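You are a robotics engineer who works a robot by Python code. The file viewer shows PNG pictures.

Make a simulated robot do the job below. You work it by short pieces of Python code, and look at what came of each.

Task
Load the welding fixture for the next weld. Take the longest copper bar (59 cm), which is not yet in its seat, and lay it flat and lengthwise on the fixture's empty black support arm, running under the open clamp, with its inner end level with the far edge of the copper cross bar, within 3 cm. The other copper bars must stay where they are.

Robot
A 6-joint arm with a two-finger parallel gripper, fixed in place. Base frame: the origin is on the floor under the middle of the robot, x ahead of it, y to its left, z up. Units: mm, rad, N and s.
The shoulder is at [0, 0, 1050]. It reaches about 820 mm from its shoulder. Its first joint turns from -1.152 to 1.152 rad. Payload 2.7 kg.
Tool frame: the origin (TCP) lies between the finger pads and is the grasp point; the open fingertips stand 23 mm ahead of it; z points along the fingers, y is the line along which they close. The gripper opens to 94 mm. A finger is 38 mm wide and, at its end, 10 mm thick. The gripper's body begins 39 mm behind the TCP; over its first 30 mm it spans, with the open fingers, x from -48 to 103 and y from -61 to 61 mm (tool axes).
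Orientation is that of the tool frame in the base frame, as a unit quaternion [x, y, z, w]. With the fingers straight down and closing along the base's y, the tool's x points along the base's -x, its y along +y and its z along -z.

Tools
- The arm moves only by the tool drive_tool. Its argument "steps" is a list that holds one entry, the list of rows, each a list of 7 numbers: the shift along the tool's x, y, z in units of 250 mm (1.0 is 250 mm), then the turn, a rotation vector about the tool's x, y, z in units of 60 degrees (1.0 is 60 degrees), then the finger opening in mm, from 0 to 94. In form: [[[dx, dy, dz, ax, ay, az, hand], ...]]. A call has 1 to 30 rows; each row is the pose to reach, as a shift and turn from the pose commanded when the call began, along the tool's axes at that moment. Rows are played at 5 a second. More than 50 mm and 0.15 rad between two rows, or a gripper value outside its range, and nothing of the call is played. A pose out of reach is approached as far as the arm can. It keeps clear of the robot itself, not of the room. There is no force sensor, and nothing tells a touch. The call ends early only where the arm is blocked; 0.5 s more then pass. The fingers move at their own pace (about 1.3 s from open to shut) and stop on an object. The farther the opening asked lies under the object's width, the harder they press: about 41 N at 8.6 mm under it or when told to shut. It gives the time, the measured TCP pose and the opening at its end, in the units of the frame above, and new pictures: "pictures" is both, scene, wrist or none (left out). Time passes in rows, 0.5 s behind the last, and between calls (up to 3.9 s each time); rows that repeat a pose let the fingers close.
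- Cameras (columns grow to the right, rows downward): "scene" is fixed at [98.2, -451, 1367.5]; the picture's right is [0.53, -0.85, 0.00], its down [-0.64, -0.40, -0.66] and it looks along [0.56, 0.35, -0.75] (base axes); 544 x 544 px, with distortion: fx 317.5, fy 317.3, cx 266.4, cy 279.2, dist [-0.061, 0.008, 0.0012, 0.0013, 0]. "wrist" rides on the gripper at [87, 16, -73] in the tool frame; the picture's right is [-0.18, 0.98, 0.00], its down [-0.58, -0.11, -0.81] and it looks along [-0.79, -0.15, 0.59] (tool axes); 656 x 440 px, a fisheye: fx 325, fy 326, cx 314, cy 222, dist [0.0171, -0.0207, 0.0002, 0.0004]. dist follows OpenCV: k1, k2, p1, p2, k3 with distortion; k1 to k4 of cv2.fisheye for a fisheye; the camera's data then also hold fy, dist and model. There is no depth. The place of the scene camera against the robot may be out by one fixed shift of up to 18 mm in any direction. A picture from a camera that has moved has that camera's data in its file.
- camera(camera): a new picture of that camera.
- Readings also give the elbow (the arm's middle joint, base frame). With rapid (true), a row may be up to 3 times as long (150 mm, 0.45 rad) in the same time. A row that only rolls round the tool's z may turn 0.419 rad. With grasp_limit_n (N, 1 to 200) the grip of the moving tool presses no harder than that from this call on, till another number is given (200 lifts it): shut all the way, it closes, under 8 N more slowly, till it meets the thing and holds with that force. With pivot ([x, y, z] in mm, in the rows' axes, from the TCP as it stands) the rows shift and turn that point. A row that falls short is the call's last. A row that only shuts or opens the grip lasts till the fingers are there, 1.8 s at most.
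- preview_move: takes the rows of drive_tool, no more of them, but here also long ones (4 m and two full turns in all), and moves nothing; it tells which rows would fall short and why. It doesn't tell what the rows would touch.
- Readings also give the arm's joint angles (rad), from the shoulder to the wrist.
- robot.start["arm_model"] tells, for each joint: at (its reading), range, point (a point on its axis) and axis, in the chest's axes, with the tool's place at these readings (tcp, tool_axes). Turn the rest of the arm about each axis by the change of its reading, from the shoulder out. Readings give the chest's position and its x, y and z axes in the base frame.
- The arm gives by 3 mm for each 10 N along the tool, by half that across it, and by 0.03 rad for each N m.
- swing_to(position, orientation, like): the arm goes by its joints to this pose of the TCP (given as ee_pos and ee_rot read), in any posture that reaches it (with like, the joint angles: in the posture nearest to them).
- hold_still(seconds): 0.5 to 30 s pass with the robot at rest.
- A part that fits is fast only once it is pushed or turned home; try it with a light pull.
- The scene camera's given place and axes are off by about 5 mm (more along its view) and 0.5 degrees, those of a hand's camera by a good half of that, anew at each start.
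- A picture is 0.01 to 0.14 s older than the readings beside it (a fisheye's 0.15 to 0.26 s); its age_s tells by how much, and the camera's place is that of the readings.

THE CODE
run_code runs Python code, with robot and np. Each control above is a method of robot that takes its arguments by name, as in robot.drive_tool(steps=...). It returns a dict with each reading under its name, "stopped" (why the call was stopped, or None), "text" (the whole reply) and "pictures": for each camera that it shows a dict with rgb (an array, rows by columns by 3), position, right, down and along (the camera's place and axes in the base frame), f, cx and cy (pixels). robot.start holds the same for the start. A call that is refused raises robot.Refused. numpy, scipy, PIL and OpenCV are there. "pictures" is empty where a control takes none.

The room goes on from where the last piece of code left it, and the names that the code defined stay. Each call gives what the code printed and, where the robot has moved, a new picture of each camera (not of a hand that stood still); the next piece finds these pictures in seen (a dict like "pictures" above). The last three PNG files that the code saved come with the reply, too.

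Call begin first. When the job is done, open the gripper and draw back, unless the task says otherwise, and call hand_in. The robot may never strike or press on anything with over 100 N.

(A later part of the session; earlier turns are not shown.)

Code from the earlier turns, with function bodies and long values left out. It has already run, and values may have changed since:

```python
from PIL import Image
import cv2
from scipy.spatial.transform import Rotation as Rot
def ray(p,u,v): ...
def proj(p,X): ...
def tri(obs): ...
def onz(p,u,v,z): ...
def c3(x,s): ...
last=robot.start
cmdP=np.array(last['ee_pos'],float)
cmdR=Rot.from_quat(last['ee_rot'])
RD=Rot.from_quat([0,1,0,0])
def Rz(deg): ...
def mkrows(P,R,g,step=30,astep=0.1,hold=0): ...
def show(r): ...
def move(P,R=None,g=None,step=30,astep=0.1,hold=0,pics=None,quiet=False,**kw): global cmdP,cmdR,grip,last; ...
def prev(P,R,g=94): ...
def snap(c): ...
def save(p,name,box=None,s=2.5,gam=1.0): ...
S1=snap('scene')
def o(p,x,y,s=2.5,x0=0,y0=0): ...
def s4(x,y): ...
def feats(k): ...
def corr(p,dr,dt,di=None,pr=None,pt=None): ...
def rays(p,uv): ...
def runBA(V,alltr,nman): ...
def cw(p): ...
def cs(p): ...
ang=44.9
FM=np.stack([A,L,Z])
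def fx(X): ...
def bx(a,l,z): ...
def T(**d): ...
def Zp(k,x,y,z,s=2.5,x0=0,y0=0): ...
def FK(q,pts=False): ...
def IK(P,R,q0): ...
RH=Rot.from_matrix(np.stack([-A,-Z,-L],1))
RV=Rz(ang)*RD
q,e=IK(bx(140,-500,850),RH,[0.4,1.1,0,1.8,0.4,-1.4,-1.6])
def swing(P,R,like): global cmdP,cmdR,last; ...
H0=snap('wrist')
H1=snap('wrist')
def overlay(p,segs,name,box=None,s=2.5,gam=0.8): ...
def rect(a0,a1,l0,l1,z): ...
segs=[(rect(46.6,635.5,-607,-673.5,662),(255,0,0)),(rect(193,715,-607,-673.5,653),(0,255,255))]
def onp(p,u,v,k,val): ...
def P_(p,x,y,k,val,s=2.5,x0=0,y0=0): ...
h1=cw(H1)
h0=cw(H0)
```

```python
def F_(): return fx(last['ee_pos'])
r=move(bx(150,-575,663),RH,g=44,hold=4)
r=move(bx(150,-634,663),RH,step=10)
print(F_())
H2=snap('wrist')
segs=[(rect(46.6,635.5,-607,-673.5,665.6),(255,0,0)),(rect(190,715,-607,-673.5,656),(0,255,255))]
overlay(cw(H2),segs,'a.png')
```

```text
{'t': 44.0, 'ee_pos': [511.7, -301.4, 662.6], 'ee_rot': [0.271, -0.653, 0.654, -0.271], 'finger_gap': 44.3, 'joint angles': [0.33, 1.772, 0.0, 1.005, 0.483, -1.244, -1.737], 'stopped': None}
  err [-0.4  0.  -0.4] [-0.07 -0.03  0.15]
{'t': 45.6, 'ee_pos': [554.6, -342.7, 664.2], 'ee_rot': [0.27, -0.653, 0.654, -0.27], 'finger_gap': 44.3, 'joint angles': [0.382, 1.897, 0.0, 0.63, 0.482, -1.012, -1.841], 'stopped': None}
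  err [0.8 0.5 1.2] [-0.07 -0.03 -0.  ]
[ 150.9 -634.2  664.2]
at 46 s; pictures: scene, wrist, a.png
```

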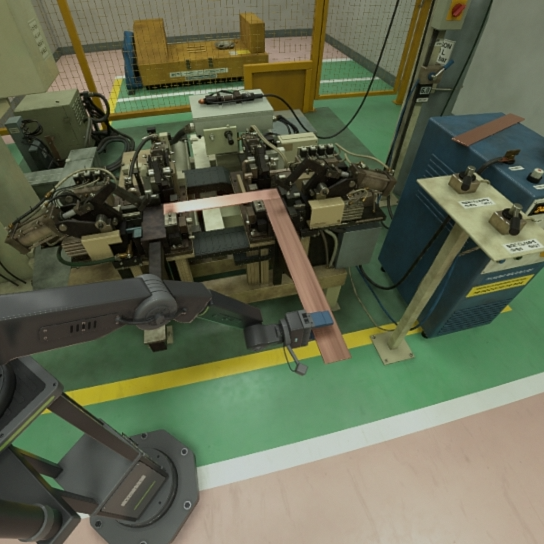

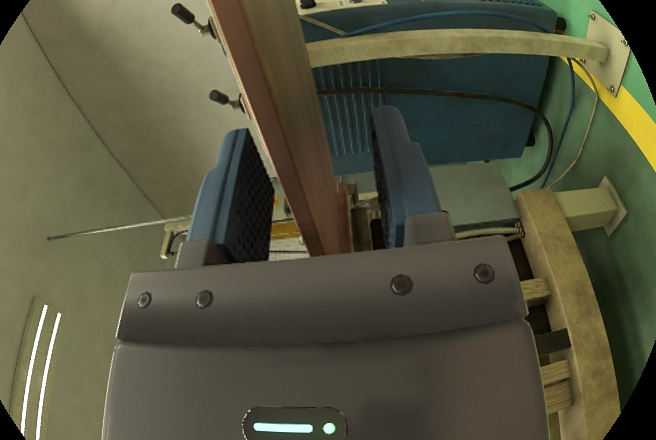

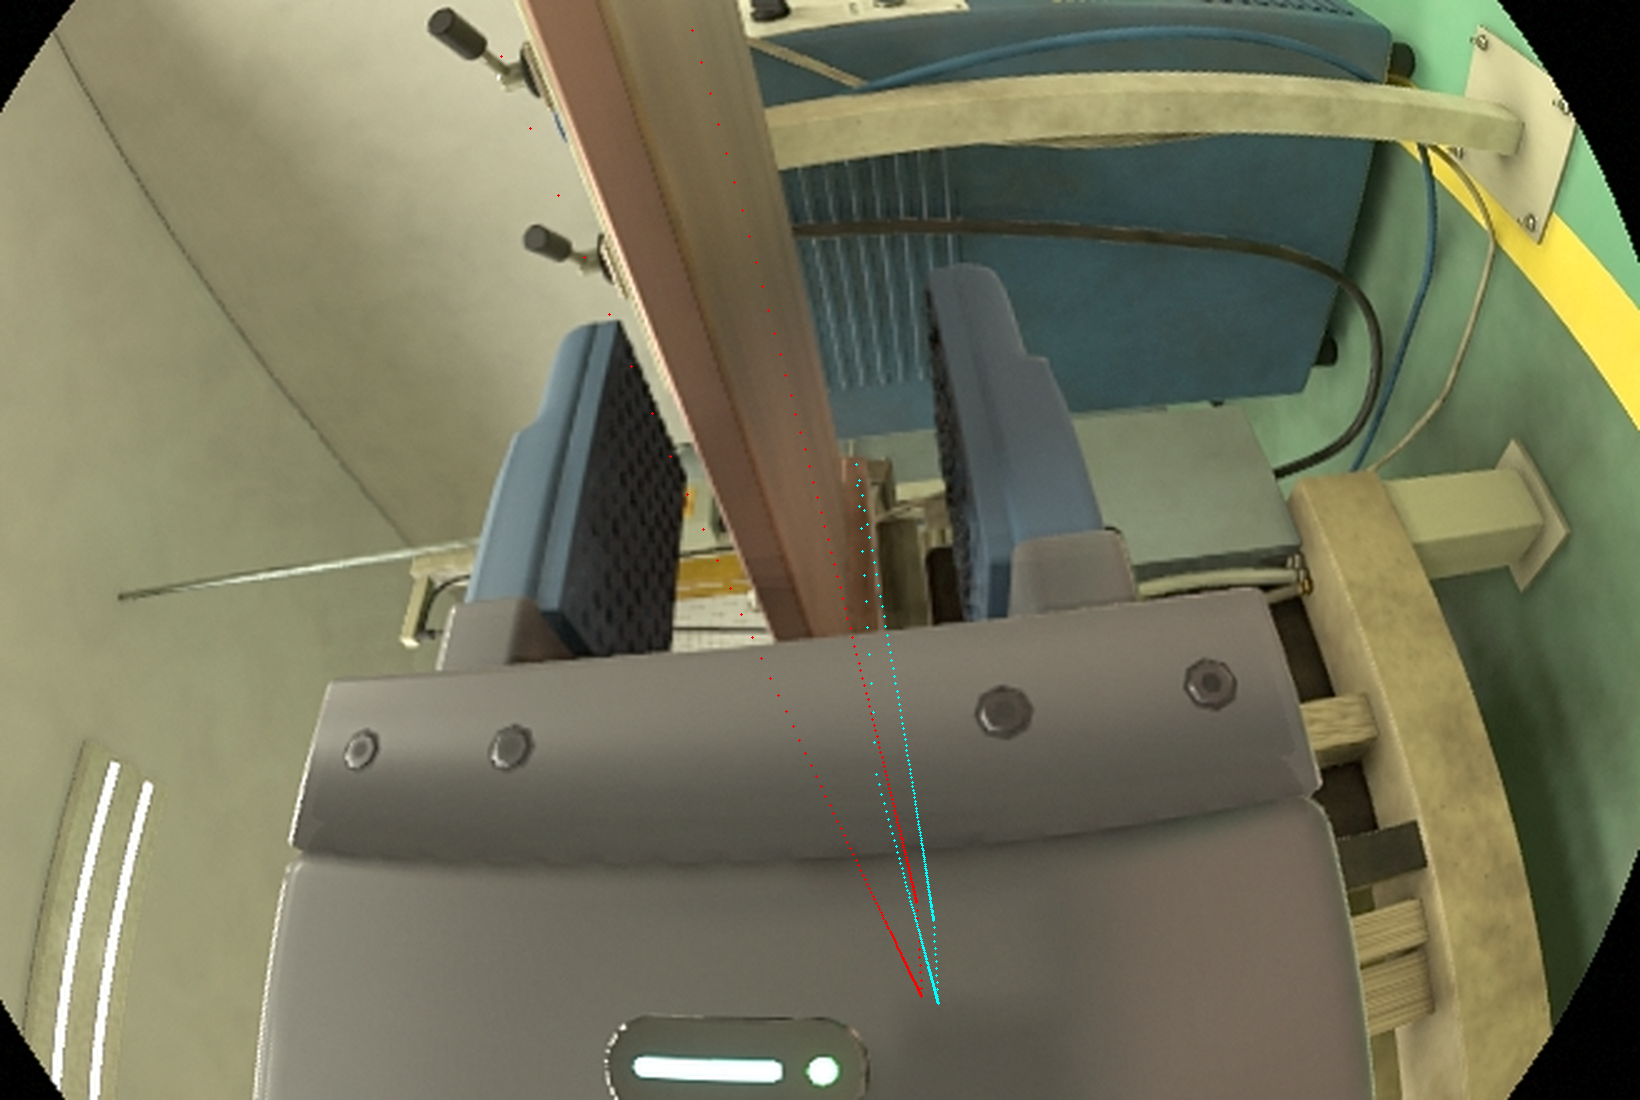

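```python
r=move(cmdP,g=12,hold=3)
r=move(cmdP,g=0,hold=4)
r=move(bx(150,-634,666),step=1.5)
r=move(bx(110,-634,666),step=5)
print(F_())
H3=snap('wrist');S3=snap('scene')
segs=[(rect(6.6,595.5,-607,-673.5,665.6),(255,0,0)),(rect(190,715,-607,-673.5,656),(0,255,255))]
overlay(cw(H3),segs,'a.png');save(S3,'s.png',(200,170,400,400),6)
```

```text
{'t': 47.7, 'ee_pos': [554.6, -342.4, 664.3], 'ee_rot': [0.27, -0.653, 0.654, -0.27], 'finger_gap': 12.4, 'joint angles': [0.382, 1.895, 0.0, 0.632, 0.48, -1.014, -1.84], 'stopped': None}
  err [0.8 0.8 1.3] [-0.07 -0.03 -0.  ]
{'t': 49.9, 'ee_pos': [554.1, -342.5, 661.8], 'ee_rot': [-0.271, 0.654, -0.653, 0.27], 'finger_gap': 4.9, 'joint angles': [0.382, 1.897, 0.0, 0.63, 0.48, -1.012, -1.84], 'stopped': None}
  err [ 0.3  0.7 -1.2] [0.04 0.11 0.07]
{'t': 50.8, 'ee_pos': [553.6, -343.1, 664.9], 'ee_rot': [0.273, -0.653, 0.653, -0.27], 'finger_gap': 4.9, 'joint angles': [0.384, 1.89, 0.0, 0.637, 0.475, -1.011, -1.841], 'stopped': None}
  err [-0.2  0.1 -1.1] [-0.09  0.22  0.25]
{'t': 53.0, 'ee_pos': [523.5, -370.2, 661.5], 'ee_rot': [-0.271, 0.653, -0.653, 0.271], 'finger_gap': 4.9, 'joint angles': [0.457, 1.857, 0.0, 0.749, 0.375, -1.066, -1.759], 'stopped': None}
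  err [-1.9  1.2 -4.5] [0.   0.   0.18]
[ 109.5 -631.8  661.5]
at 54 s; pictures: scene, wrist, a.png, s.png
```

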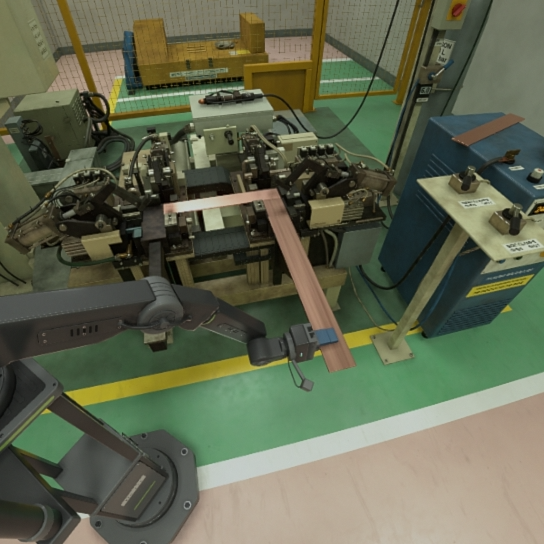

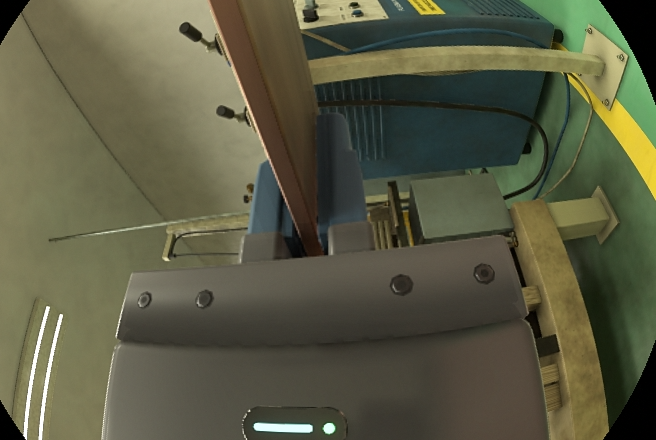

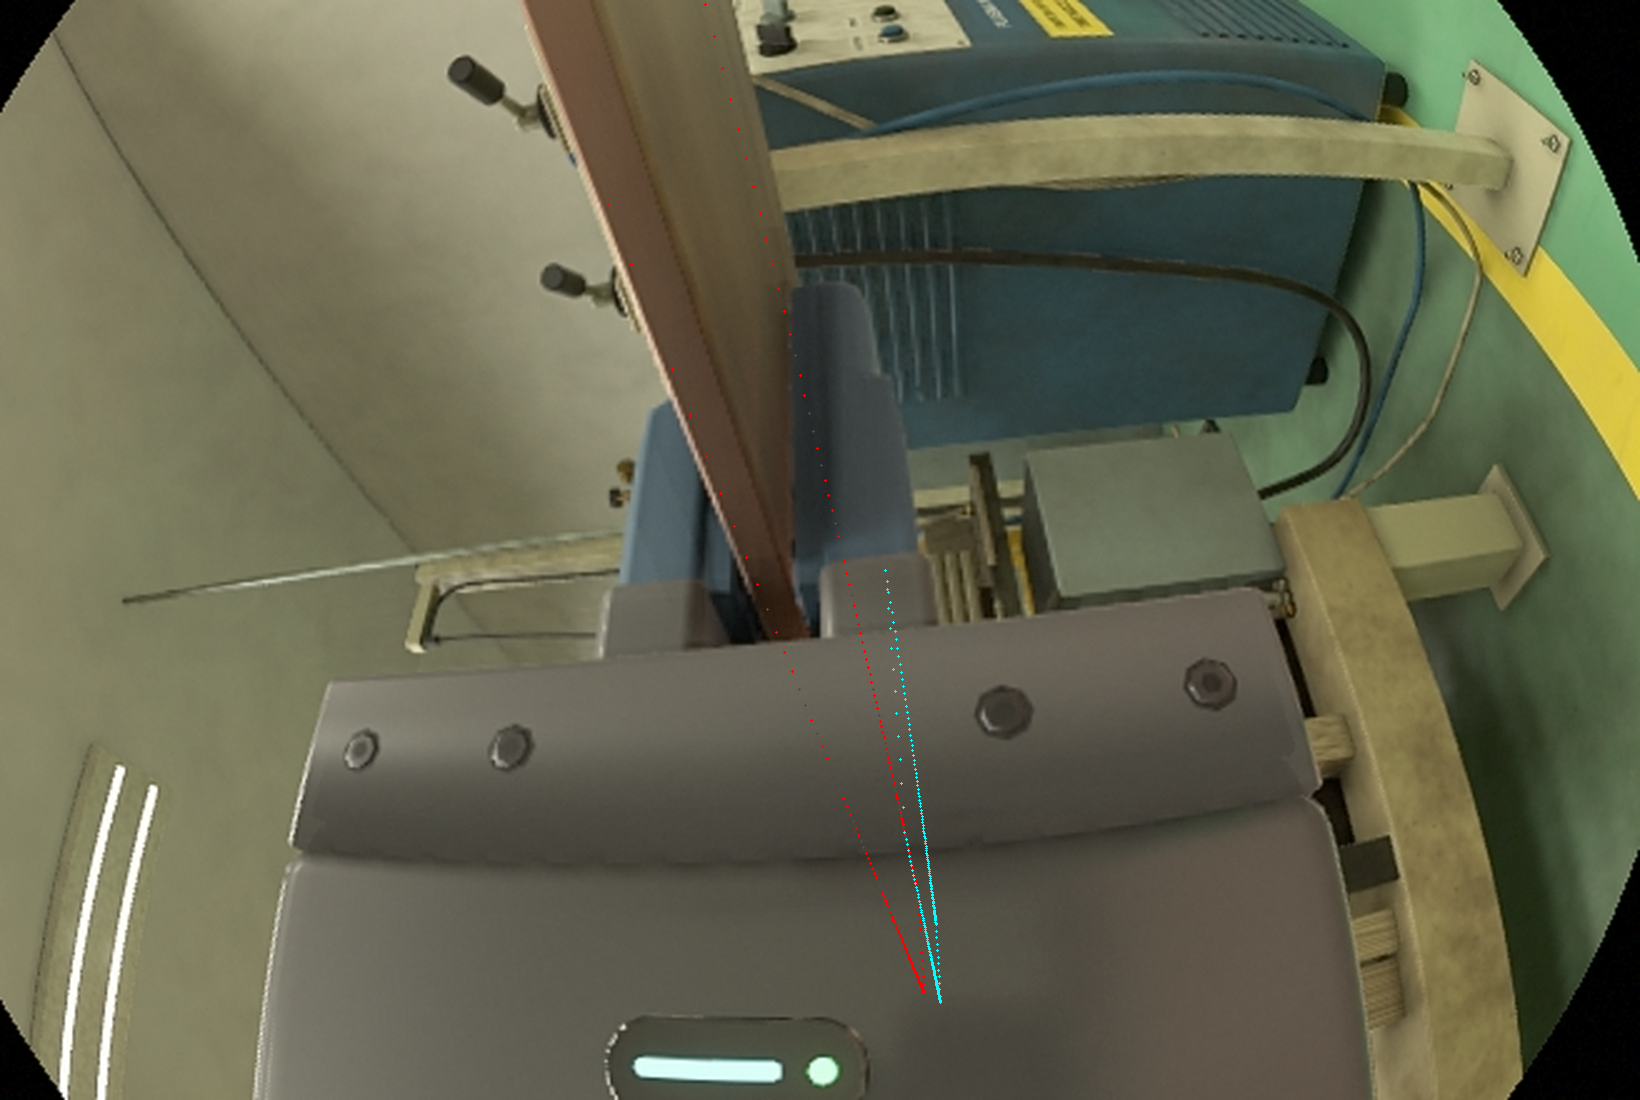

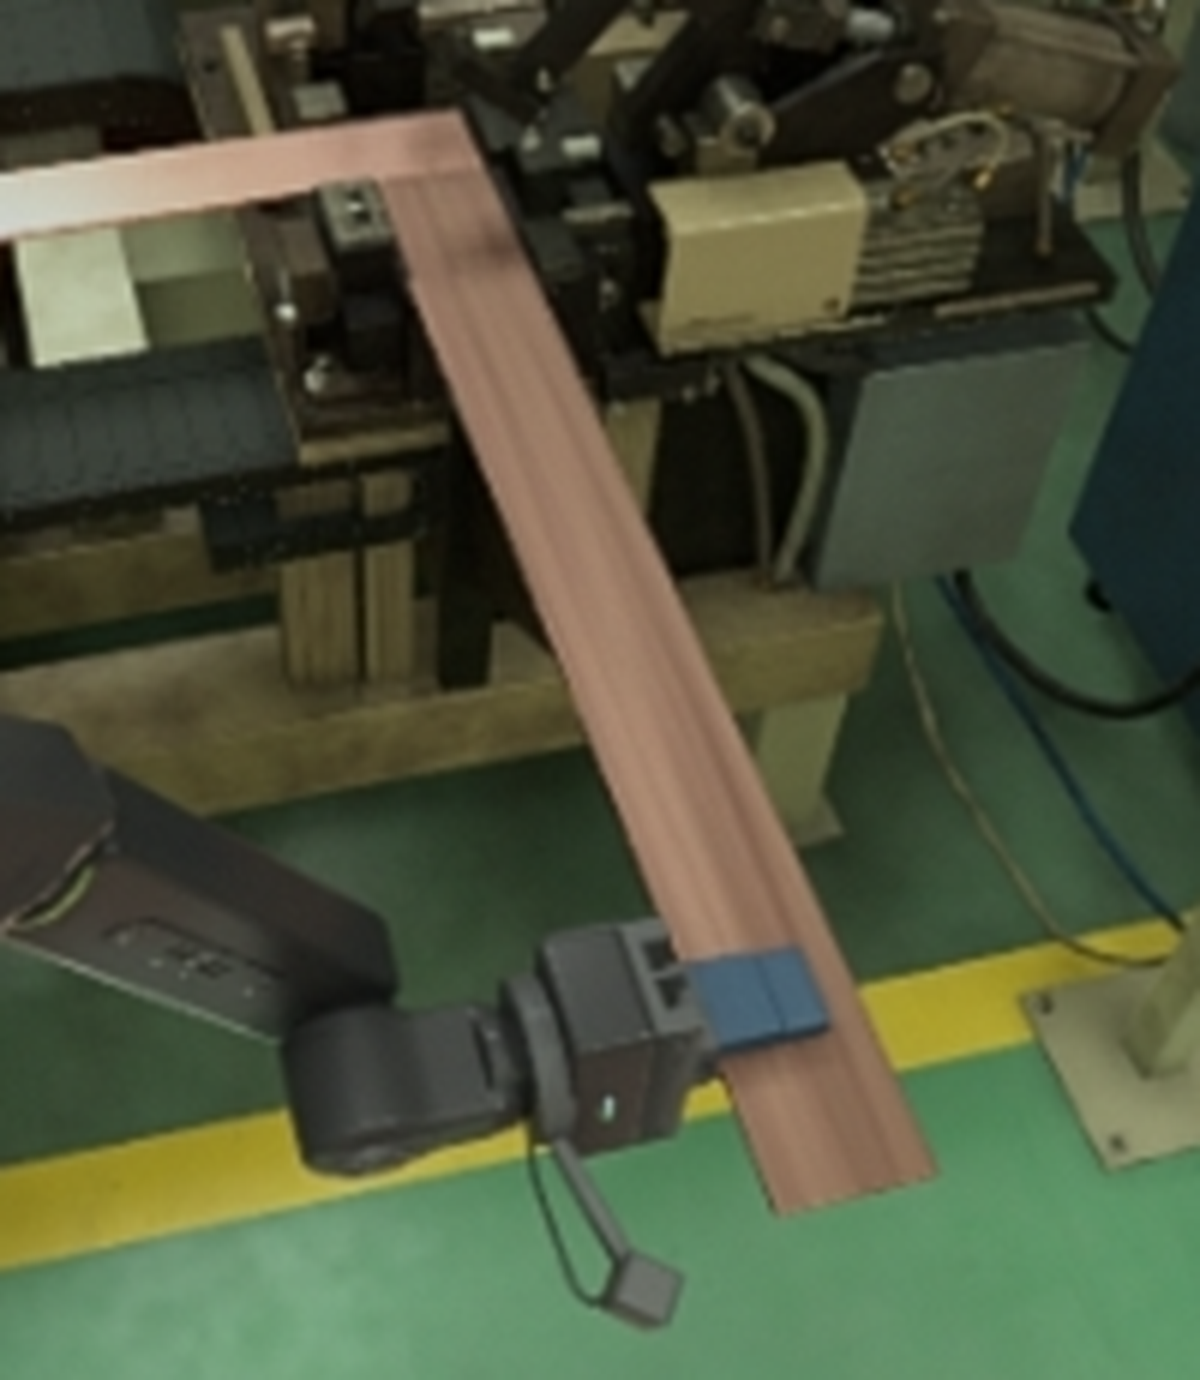

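```python
r=move(bx(110,-635,668),step=1.5)
r=move(bx(26,-635,668),step=6)
print(F_())
S4=snap('scene');save(S4,'s.png',(200,170,400,420),6)
overlay(cs(S4),[(rect(46.6-125,635.5-125,-607,-673.5,665.6),(255,0,0))],'a.png',(200,170,400,420),6)
```

```text
{'t': 54.7, 'ee_pos': [526.1, -371.2, 667.0], 'ee_rot': [0.276, -0.652, 0.653, -0.268], 'finger_gap': 4.9, 'joint angles': [0.461, 1.843, 0.0, 0.763, 0.367, -1.065, -1.763], 'stopped': None}
  err [-0.   0.9 -1. ] [-0.32  0.57  0.36]
{'t': 58.0, 'ee_pos': [466.8, -429.4, 668.2], 'ee_rot': [0.276, -0.65, 0.655, -0.268], 'finger_gap': 4.9, 'joint angles': [0.628, 1.803, 0.0, 0.894, 0.169, -1.131, -1.655], 'stopped': None}
  err [0.2 2.  0.2] [-0.62  0.44  0.36]
[  27.6 -633.7  668.2]
at 59 s; pictures: scene, wrist, s.png, a.png
```

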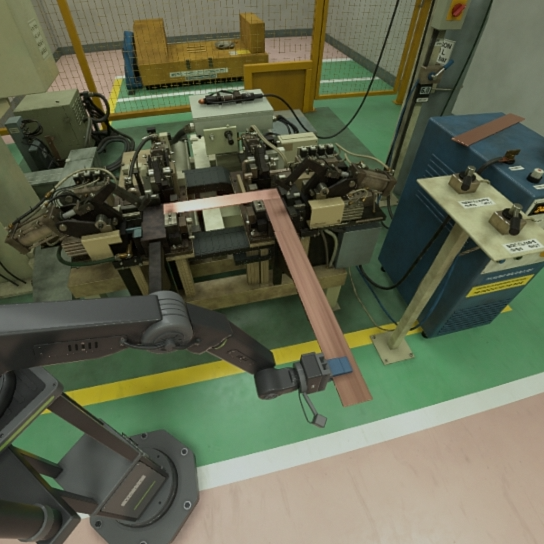

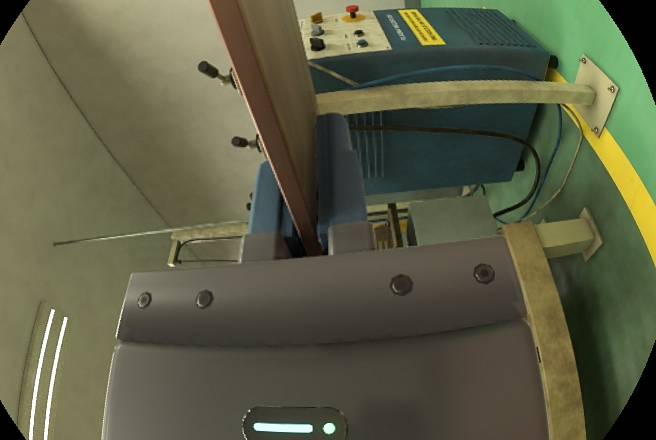

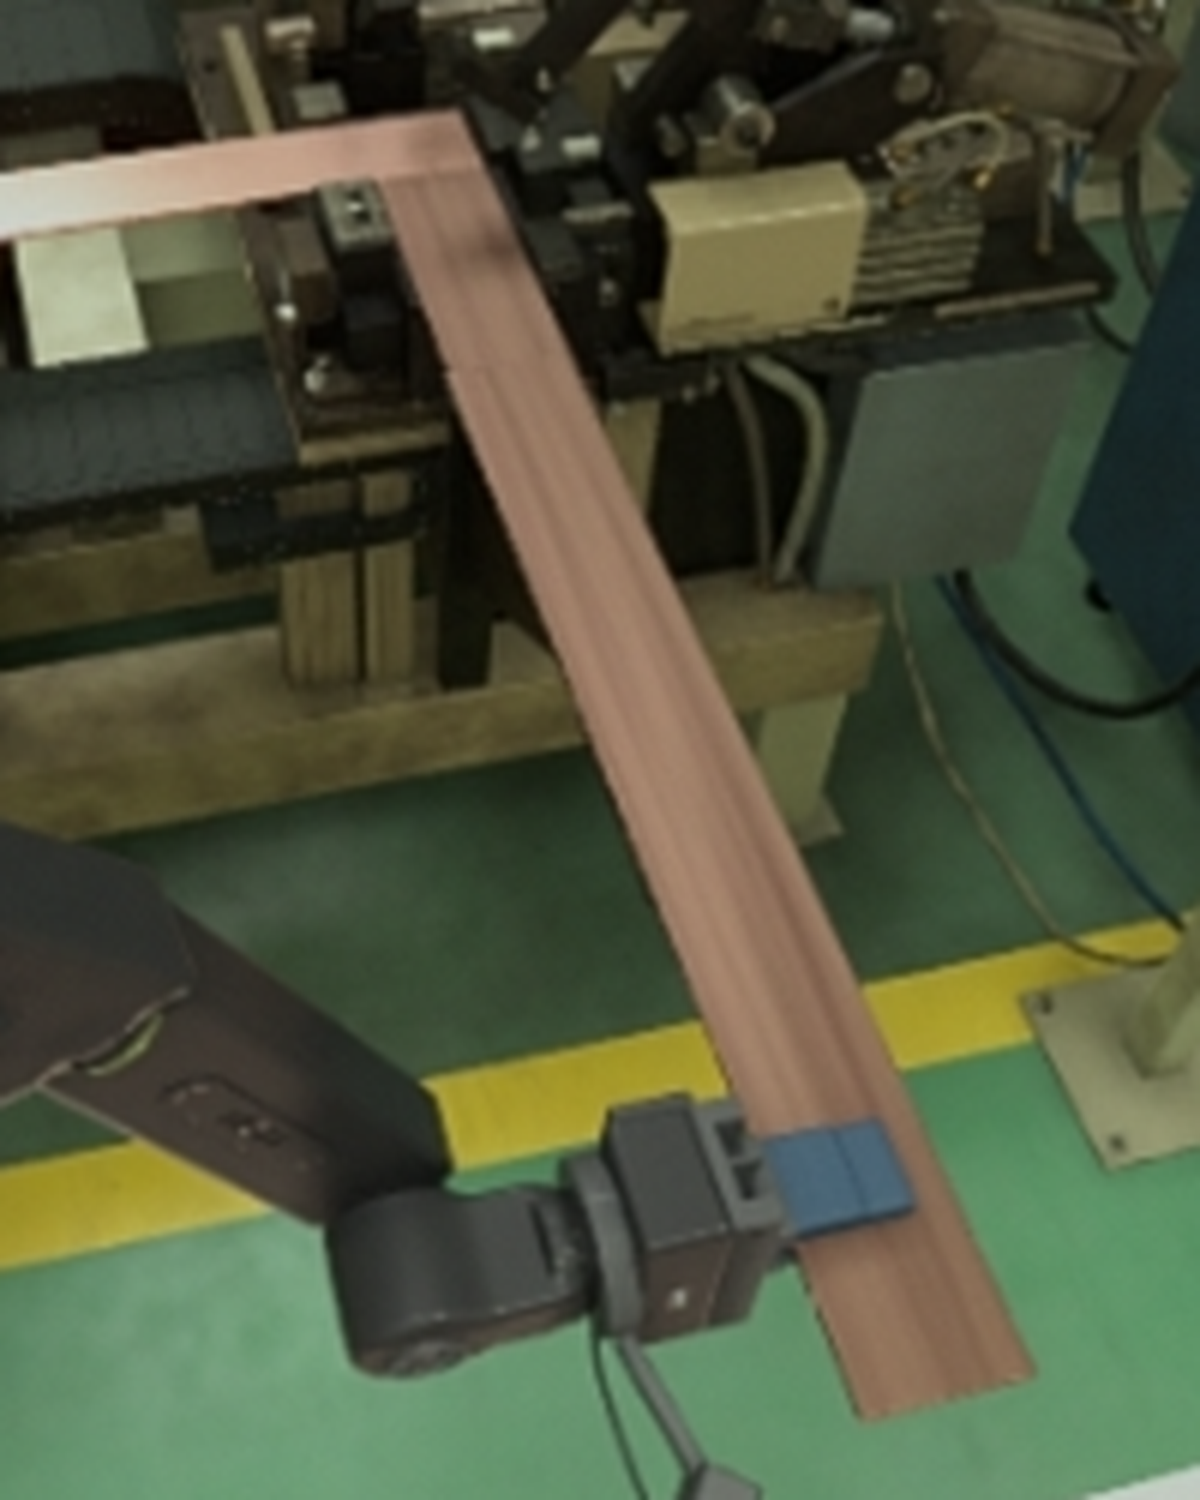

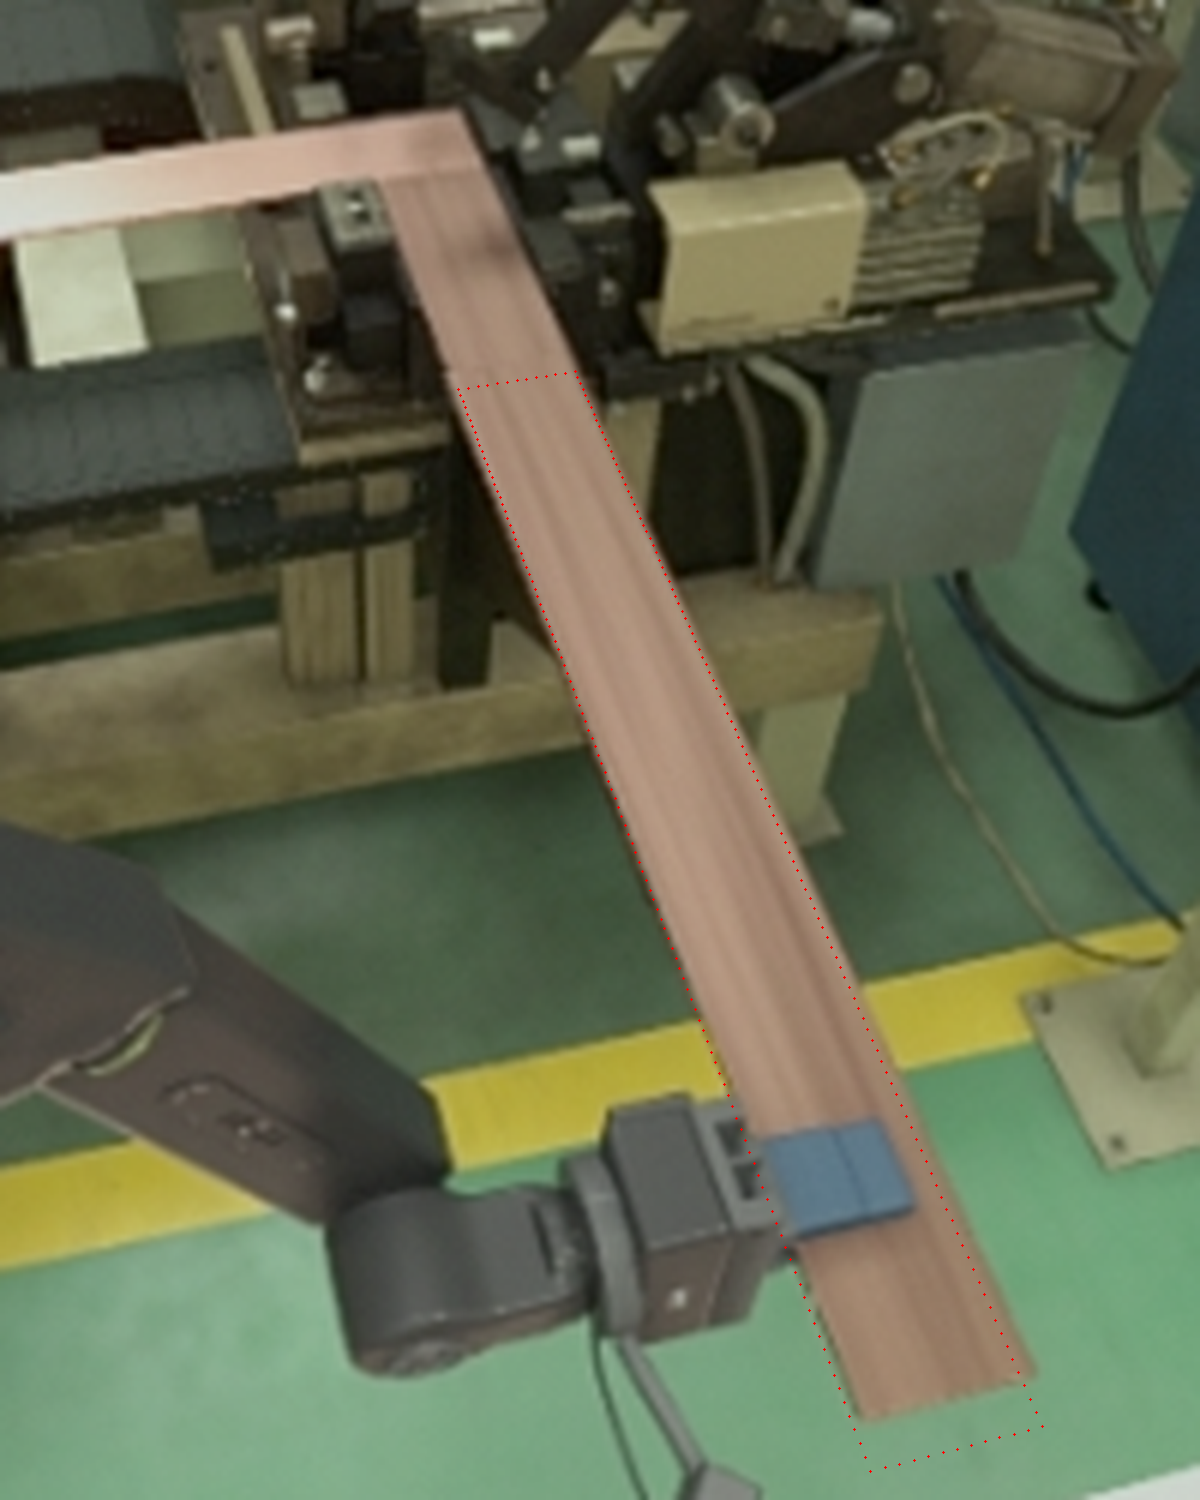

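```python
c=cs(S1)
print('S1',P_(c,1299,1053,2,665,4,0,100),P_(c,1404,1029,2,665,4,0,100))
print('S3',P_(c,777,1216,2,665,6,200,170),P_(c,938,1174,2,665,6,200,170),P_(c,407,287,2,665,6,200,170))
print('S4',P_(c,864,1421,2,669,6,200,170),P_(c,1036,1376,2,669,6,200,170),P_(c,447,372,2,665,6,200,170))
print('finger S3',P_(c,803,945,2,676,6,200,170),P_(c,830,1024,2,676,6,200,170))
print('finger S4',P_(c,884,1117,2,682,6,200,170),P_(c,915,1206,2,682,6,200,170))
```

```text
S1 [  45.5 -605.8  665. ] [  45.5 -672.6  665. ]
S3 [  20.7 -608.4  665. ] [  22.3 -676.3  665. ] [ 604.  -600.5  665. ]
S4 [ -62.2 -610.4  669. ] [ -62.  -677.9  669. ] [ 526.4 -604.8  665. ]
finger S3 [ 127.8 -658.1  676. ] [  89.8 -655.2  676. ]
finger S4 [  43.1 -658.4  682. ] [   5.6 -655.6  682. ]
at 59 s; pictures: none, as the robot has not moved
```

```python
r=move(bx(8,-633,668),step=4)
print(F_())
S5=snap('scene')
overlay(cs(S5),[(rect(-80,509,-607,-673.5,668),(255,0,0))],'a.png',(200,170,400,420),6)
```

```text
{'t': 59.9, 'ee_pos': [452.3, -443.3, 667.6], 'ee_rot': [0.276, -0.651, 0.655, -0.268], 'finger_gap': 4.9, 'joint angles': [0.667, 1.801, 0.0, 0.908, 0.127, -1.141, -1.634], 'stopped': None}
  err [-0.2 -0.6 -0.4] [-0.55  0.48  0.33]
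[   7.5 -633.3  667.6]
at 60 s; pictures: scene, wrist, a.png
```

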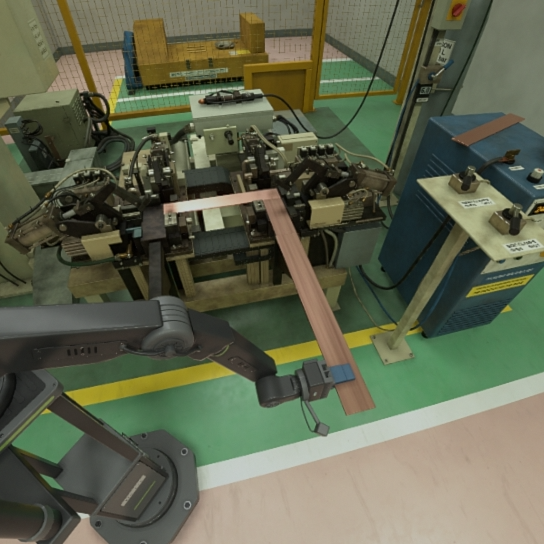

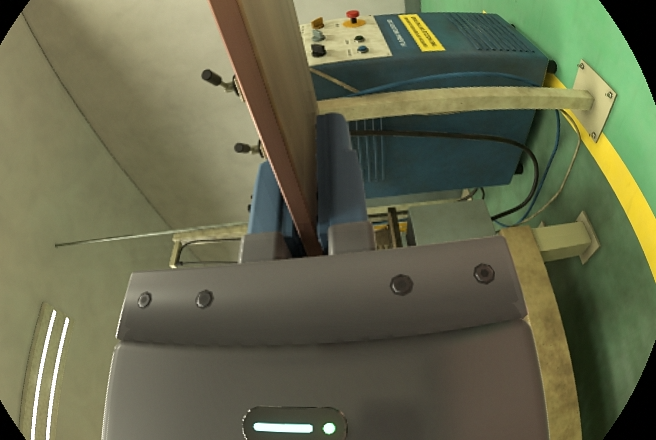

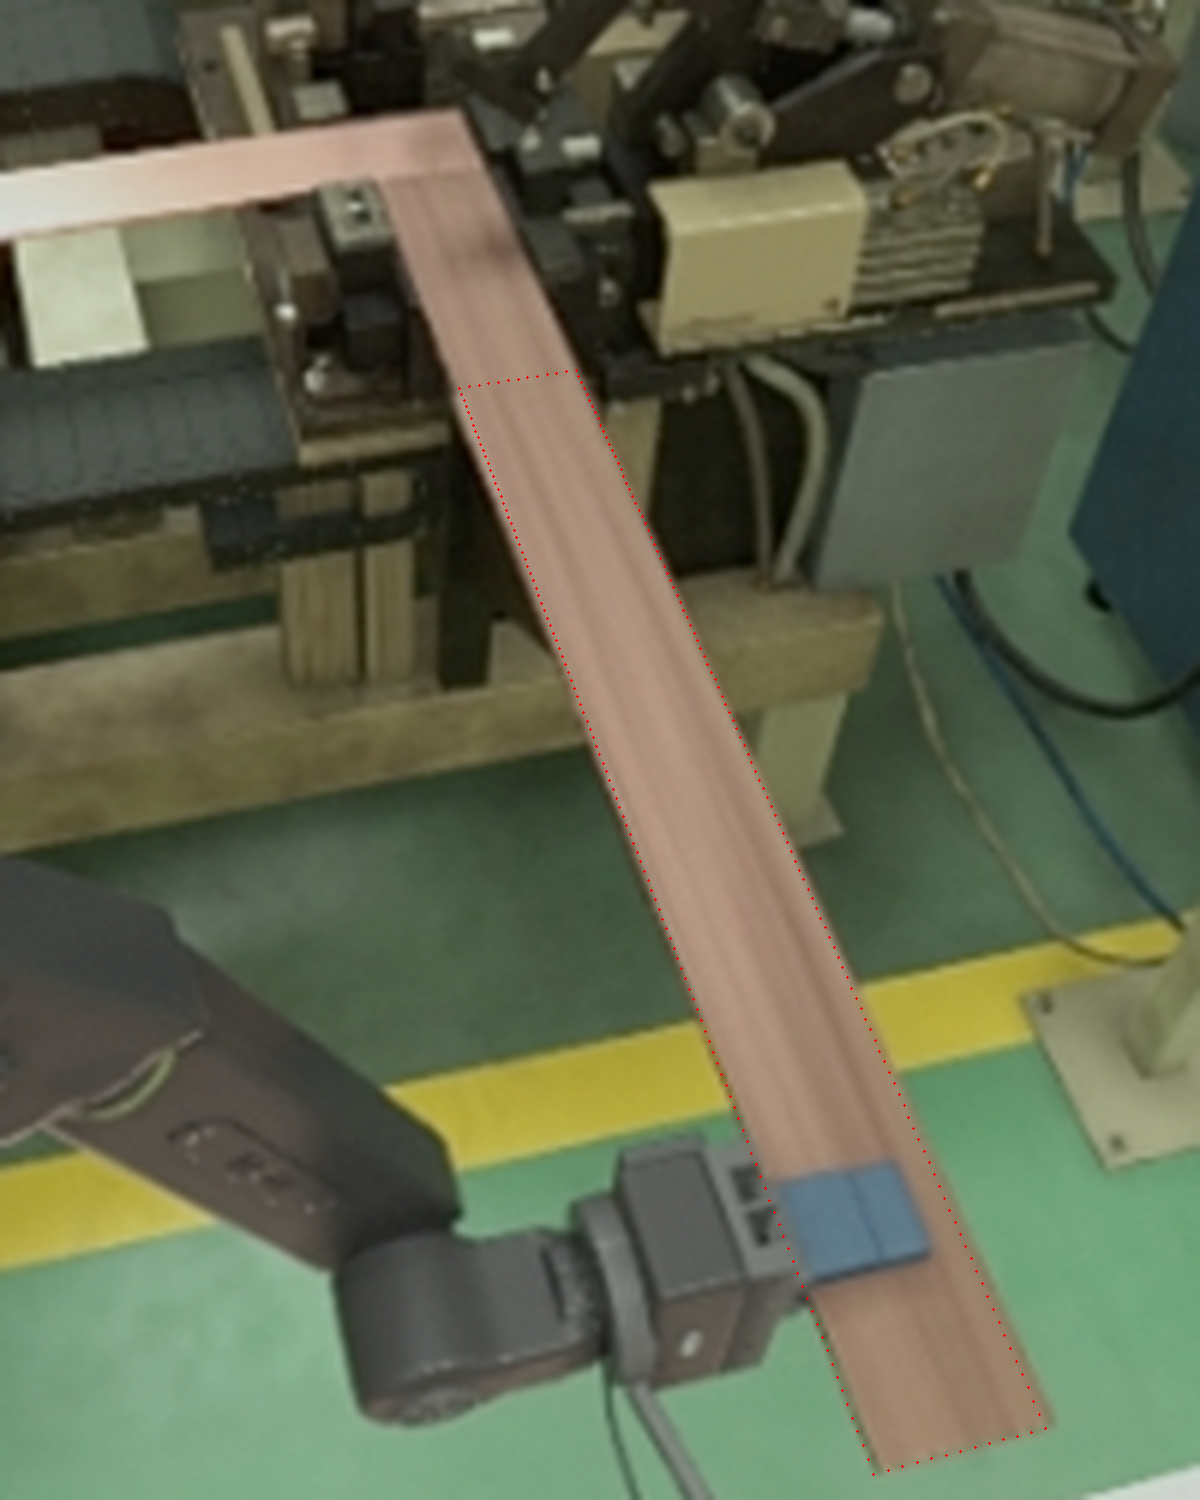

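```python
r=move(bx(8,-633,664),step=1.5)
r=move(cmdP,g=14,hold=4)
r=move(cmdP,g=30,hold=4)
H4=snap('wrist');h=cw(H4);print(F_())
overlay(h,[(rect(-80,509,-608,-674.5,665.6),(255,0,0))],'a.png')
```

```text
{'t': 61.3, 'ee_pos': [452.7, -443.5, 664.4], 'ee_rot': [0.273, -0.652, 0.654, -0.27], 'finger_gap': 4.9, 'joint angles': [0.667, 1.815, 0.0, 0.89, 0.129, -1.138, -1.628], 'stopped': None}
  err [ 0.2 -0.8  0.4] [-0.24  0.16  0.25]
{'t': 63.6, 'ee_pos': [452.8, -443.2, 663.4], 'ee_rot': [0.273, -0.652, 0.654, -0.27], 'finger_gap': 13.9, 'joint angles': [0.667, 1.819, 0.0, 0.885, 0.129, -1.136, -1.628], 'stopped': None}
  err [ 0.3 -0.5 -0.6] [-0.24  0.16  0.25]
{'t': 65.2, 'ee_pos': [452.8, -443.2, 663.7], 'ee_rot': [0.273, -0.652, 0.654, -0.27], 'finger_gap': 29.8, 'joint angles': [0.667, 1.817, 0.0, 0.887, 0.129, -1.136, -1.628], 'stopped': None}
  err [ 0.3 -0.5 -0.3] [-0.24  0.16  0.25]
[   7.9 -633.6  663.7]
at 66 s; pictures: scene, wrist, a.png
```

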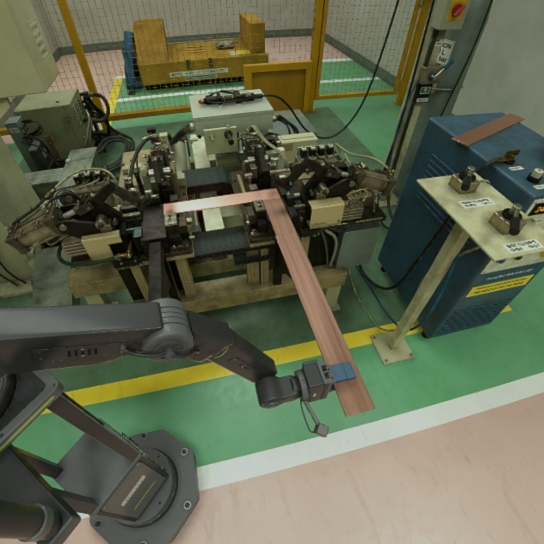

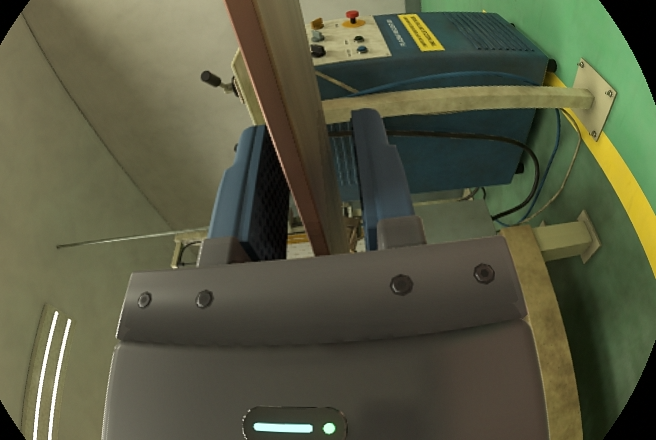

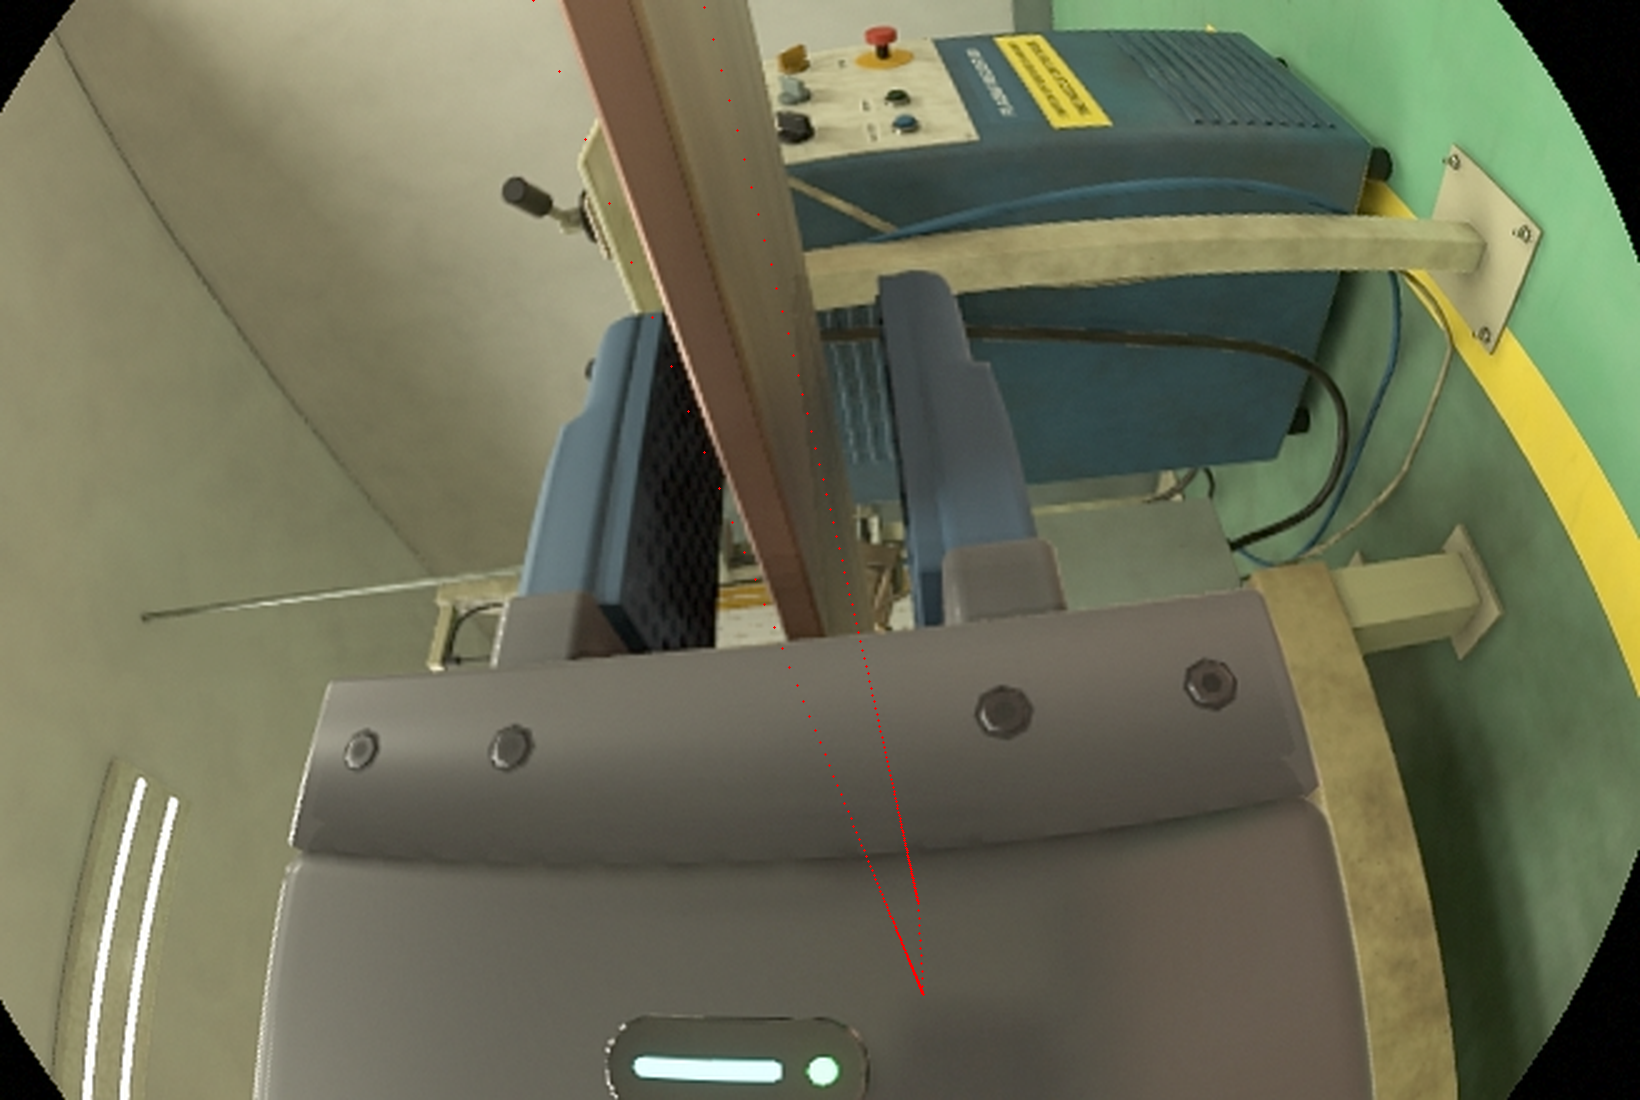

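```python
r=move(cmdP,g=44,hold=2)
r=move(bx(140,-634,663.5),step=12)
r=move(bx(165,-636,663.5),step=5)
H5=snap('wrist');h=cw(H5);print(F_());S6=snap('scene')
overlay(h,[(rect(-80,509,-608,-674.5,665.6),(255,0,0)),(rect(190,715,-607,-673.5,656),(0,255,255))],'a.png',(230,80,450,270),7)
overlay(cs(S6),[(rect(-80,509,-607,-673.5,665.6),(255,0,0))],'b.png',(200,170,400,420),6)
```

```text
{'t': 66.9, 'ee_pos': [452.8, -443.2, 663.8], 'ee_rot': [0.273, -0.652, 0.654, -0.27], 'finger_gap': 43.8, 'joint angles': [0.667, 1.817, 0.0, 0.887, 0.129, -1.136, -1.628], 'stopped': None}
  err [ 0.3 -0.5 -0.2] [-0.24  0.16  0.25]
{'t': 69.8, 'ee_pos': [545.3, -348.4, 663.1], 'ee_rot': [0.273, -0.652, 0.654, -0.27], 'finger_gap': 43.8, 'joint angles': [0.403, 1.888, 0.0, 0.658, 0.452, -1.023, -1.82], 'stopped': None}
  err [-1.4  1.9 -0.4] [-0.24  0.16  0.25]
{'t': 71.4, 'ee_pos': [564.3, -332.2, 663.5], 'ee_rot': [0.273, -0.652, 0.654, -0.27], 'finger_gap': 43.8, 'joint angles': [0.361, 1.92, 0.0, 0.565, 0.517, -0.983, -1.88], 'stopped': None}
  err [-1.5  1.8  0. ] [-0.24  0.16  0.25]
[ 165.2 -633.6  663.5]
at 72 s; pictures: scene, wrist, a.png, b.png
```

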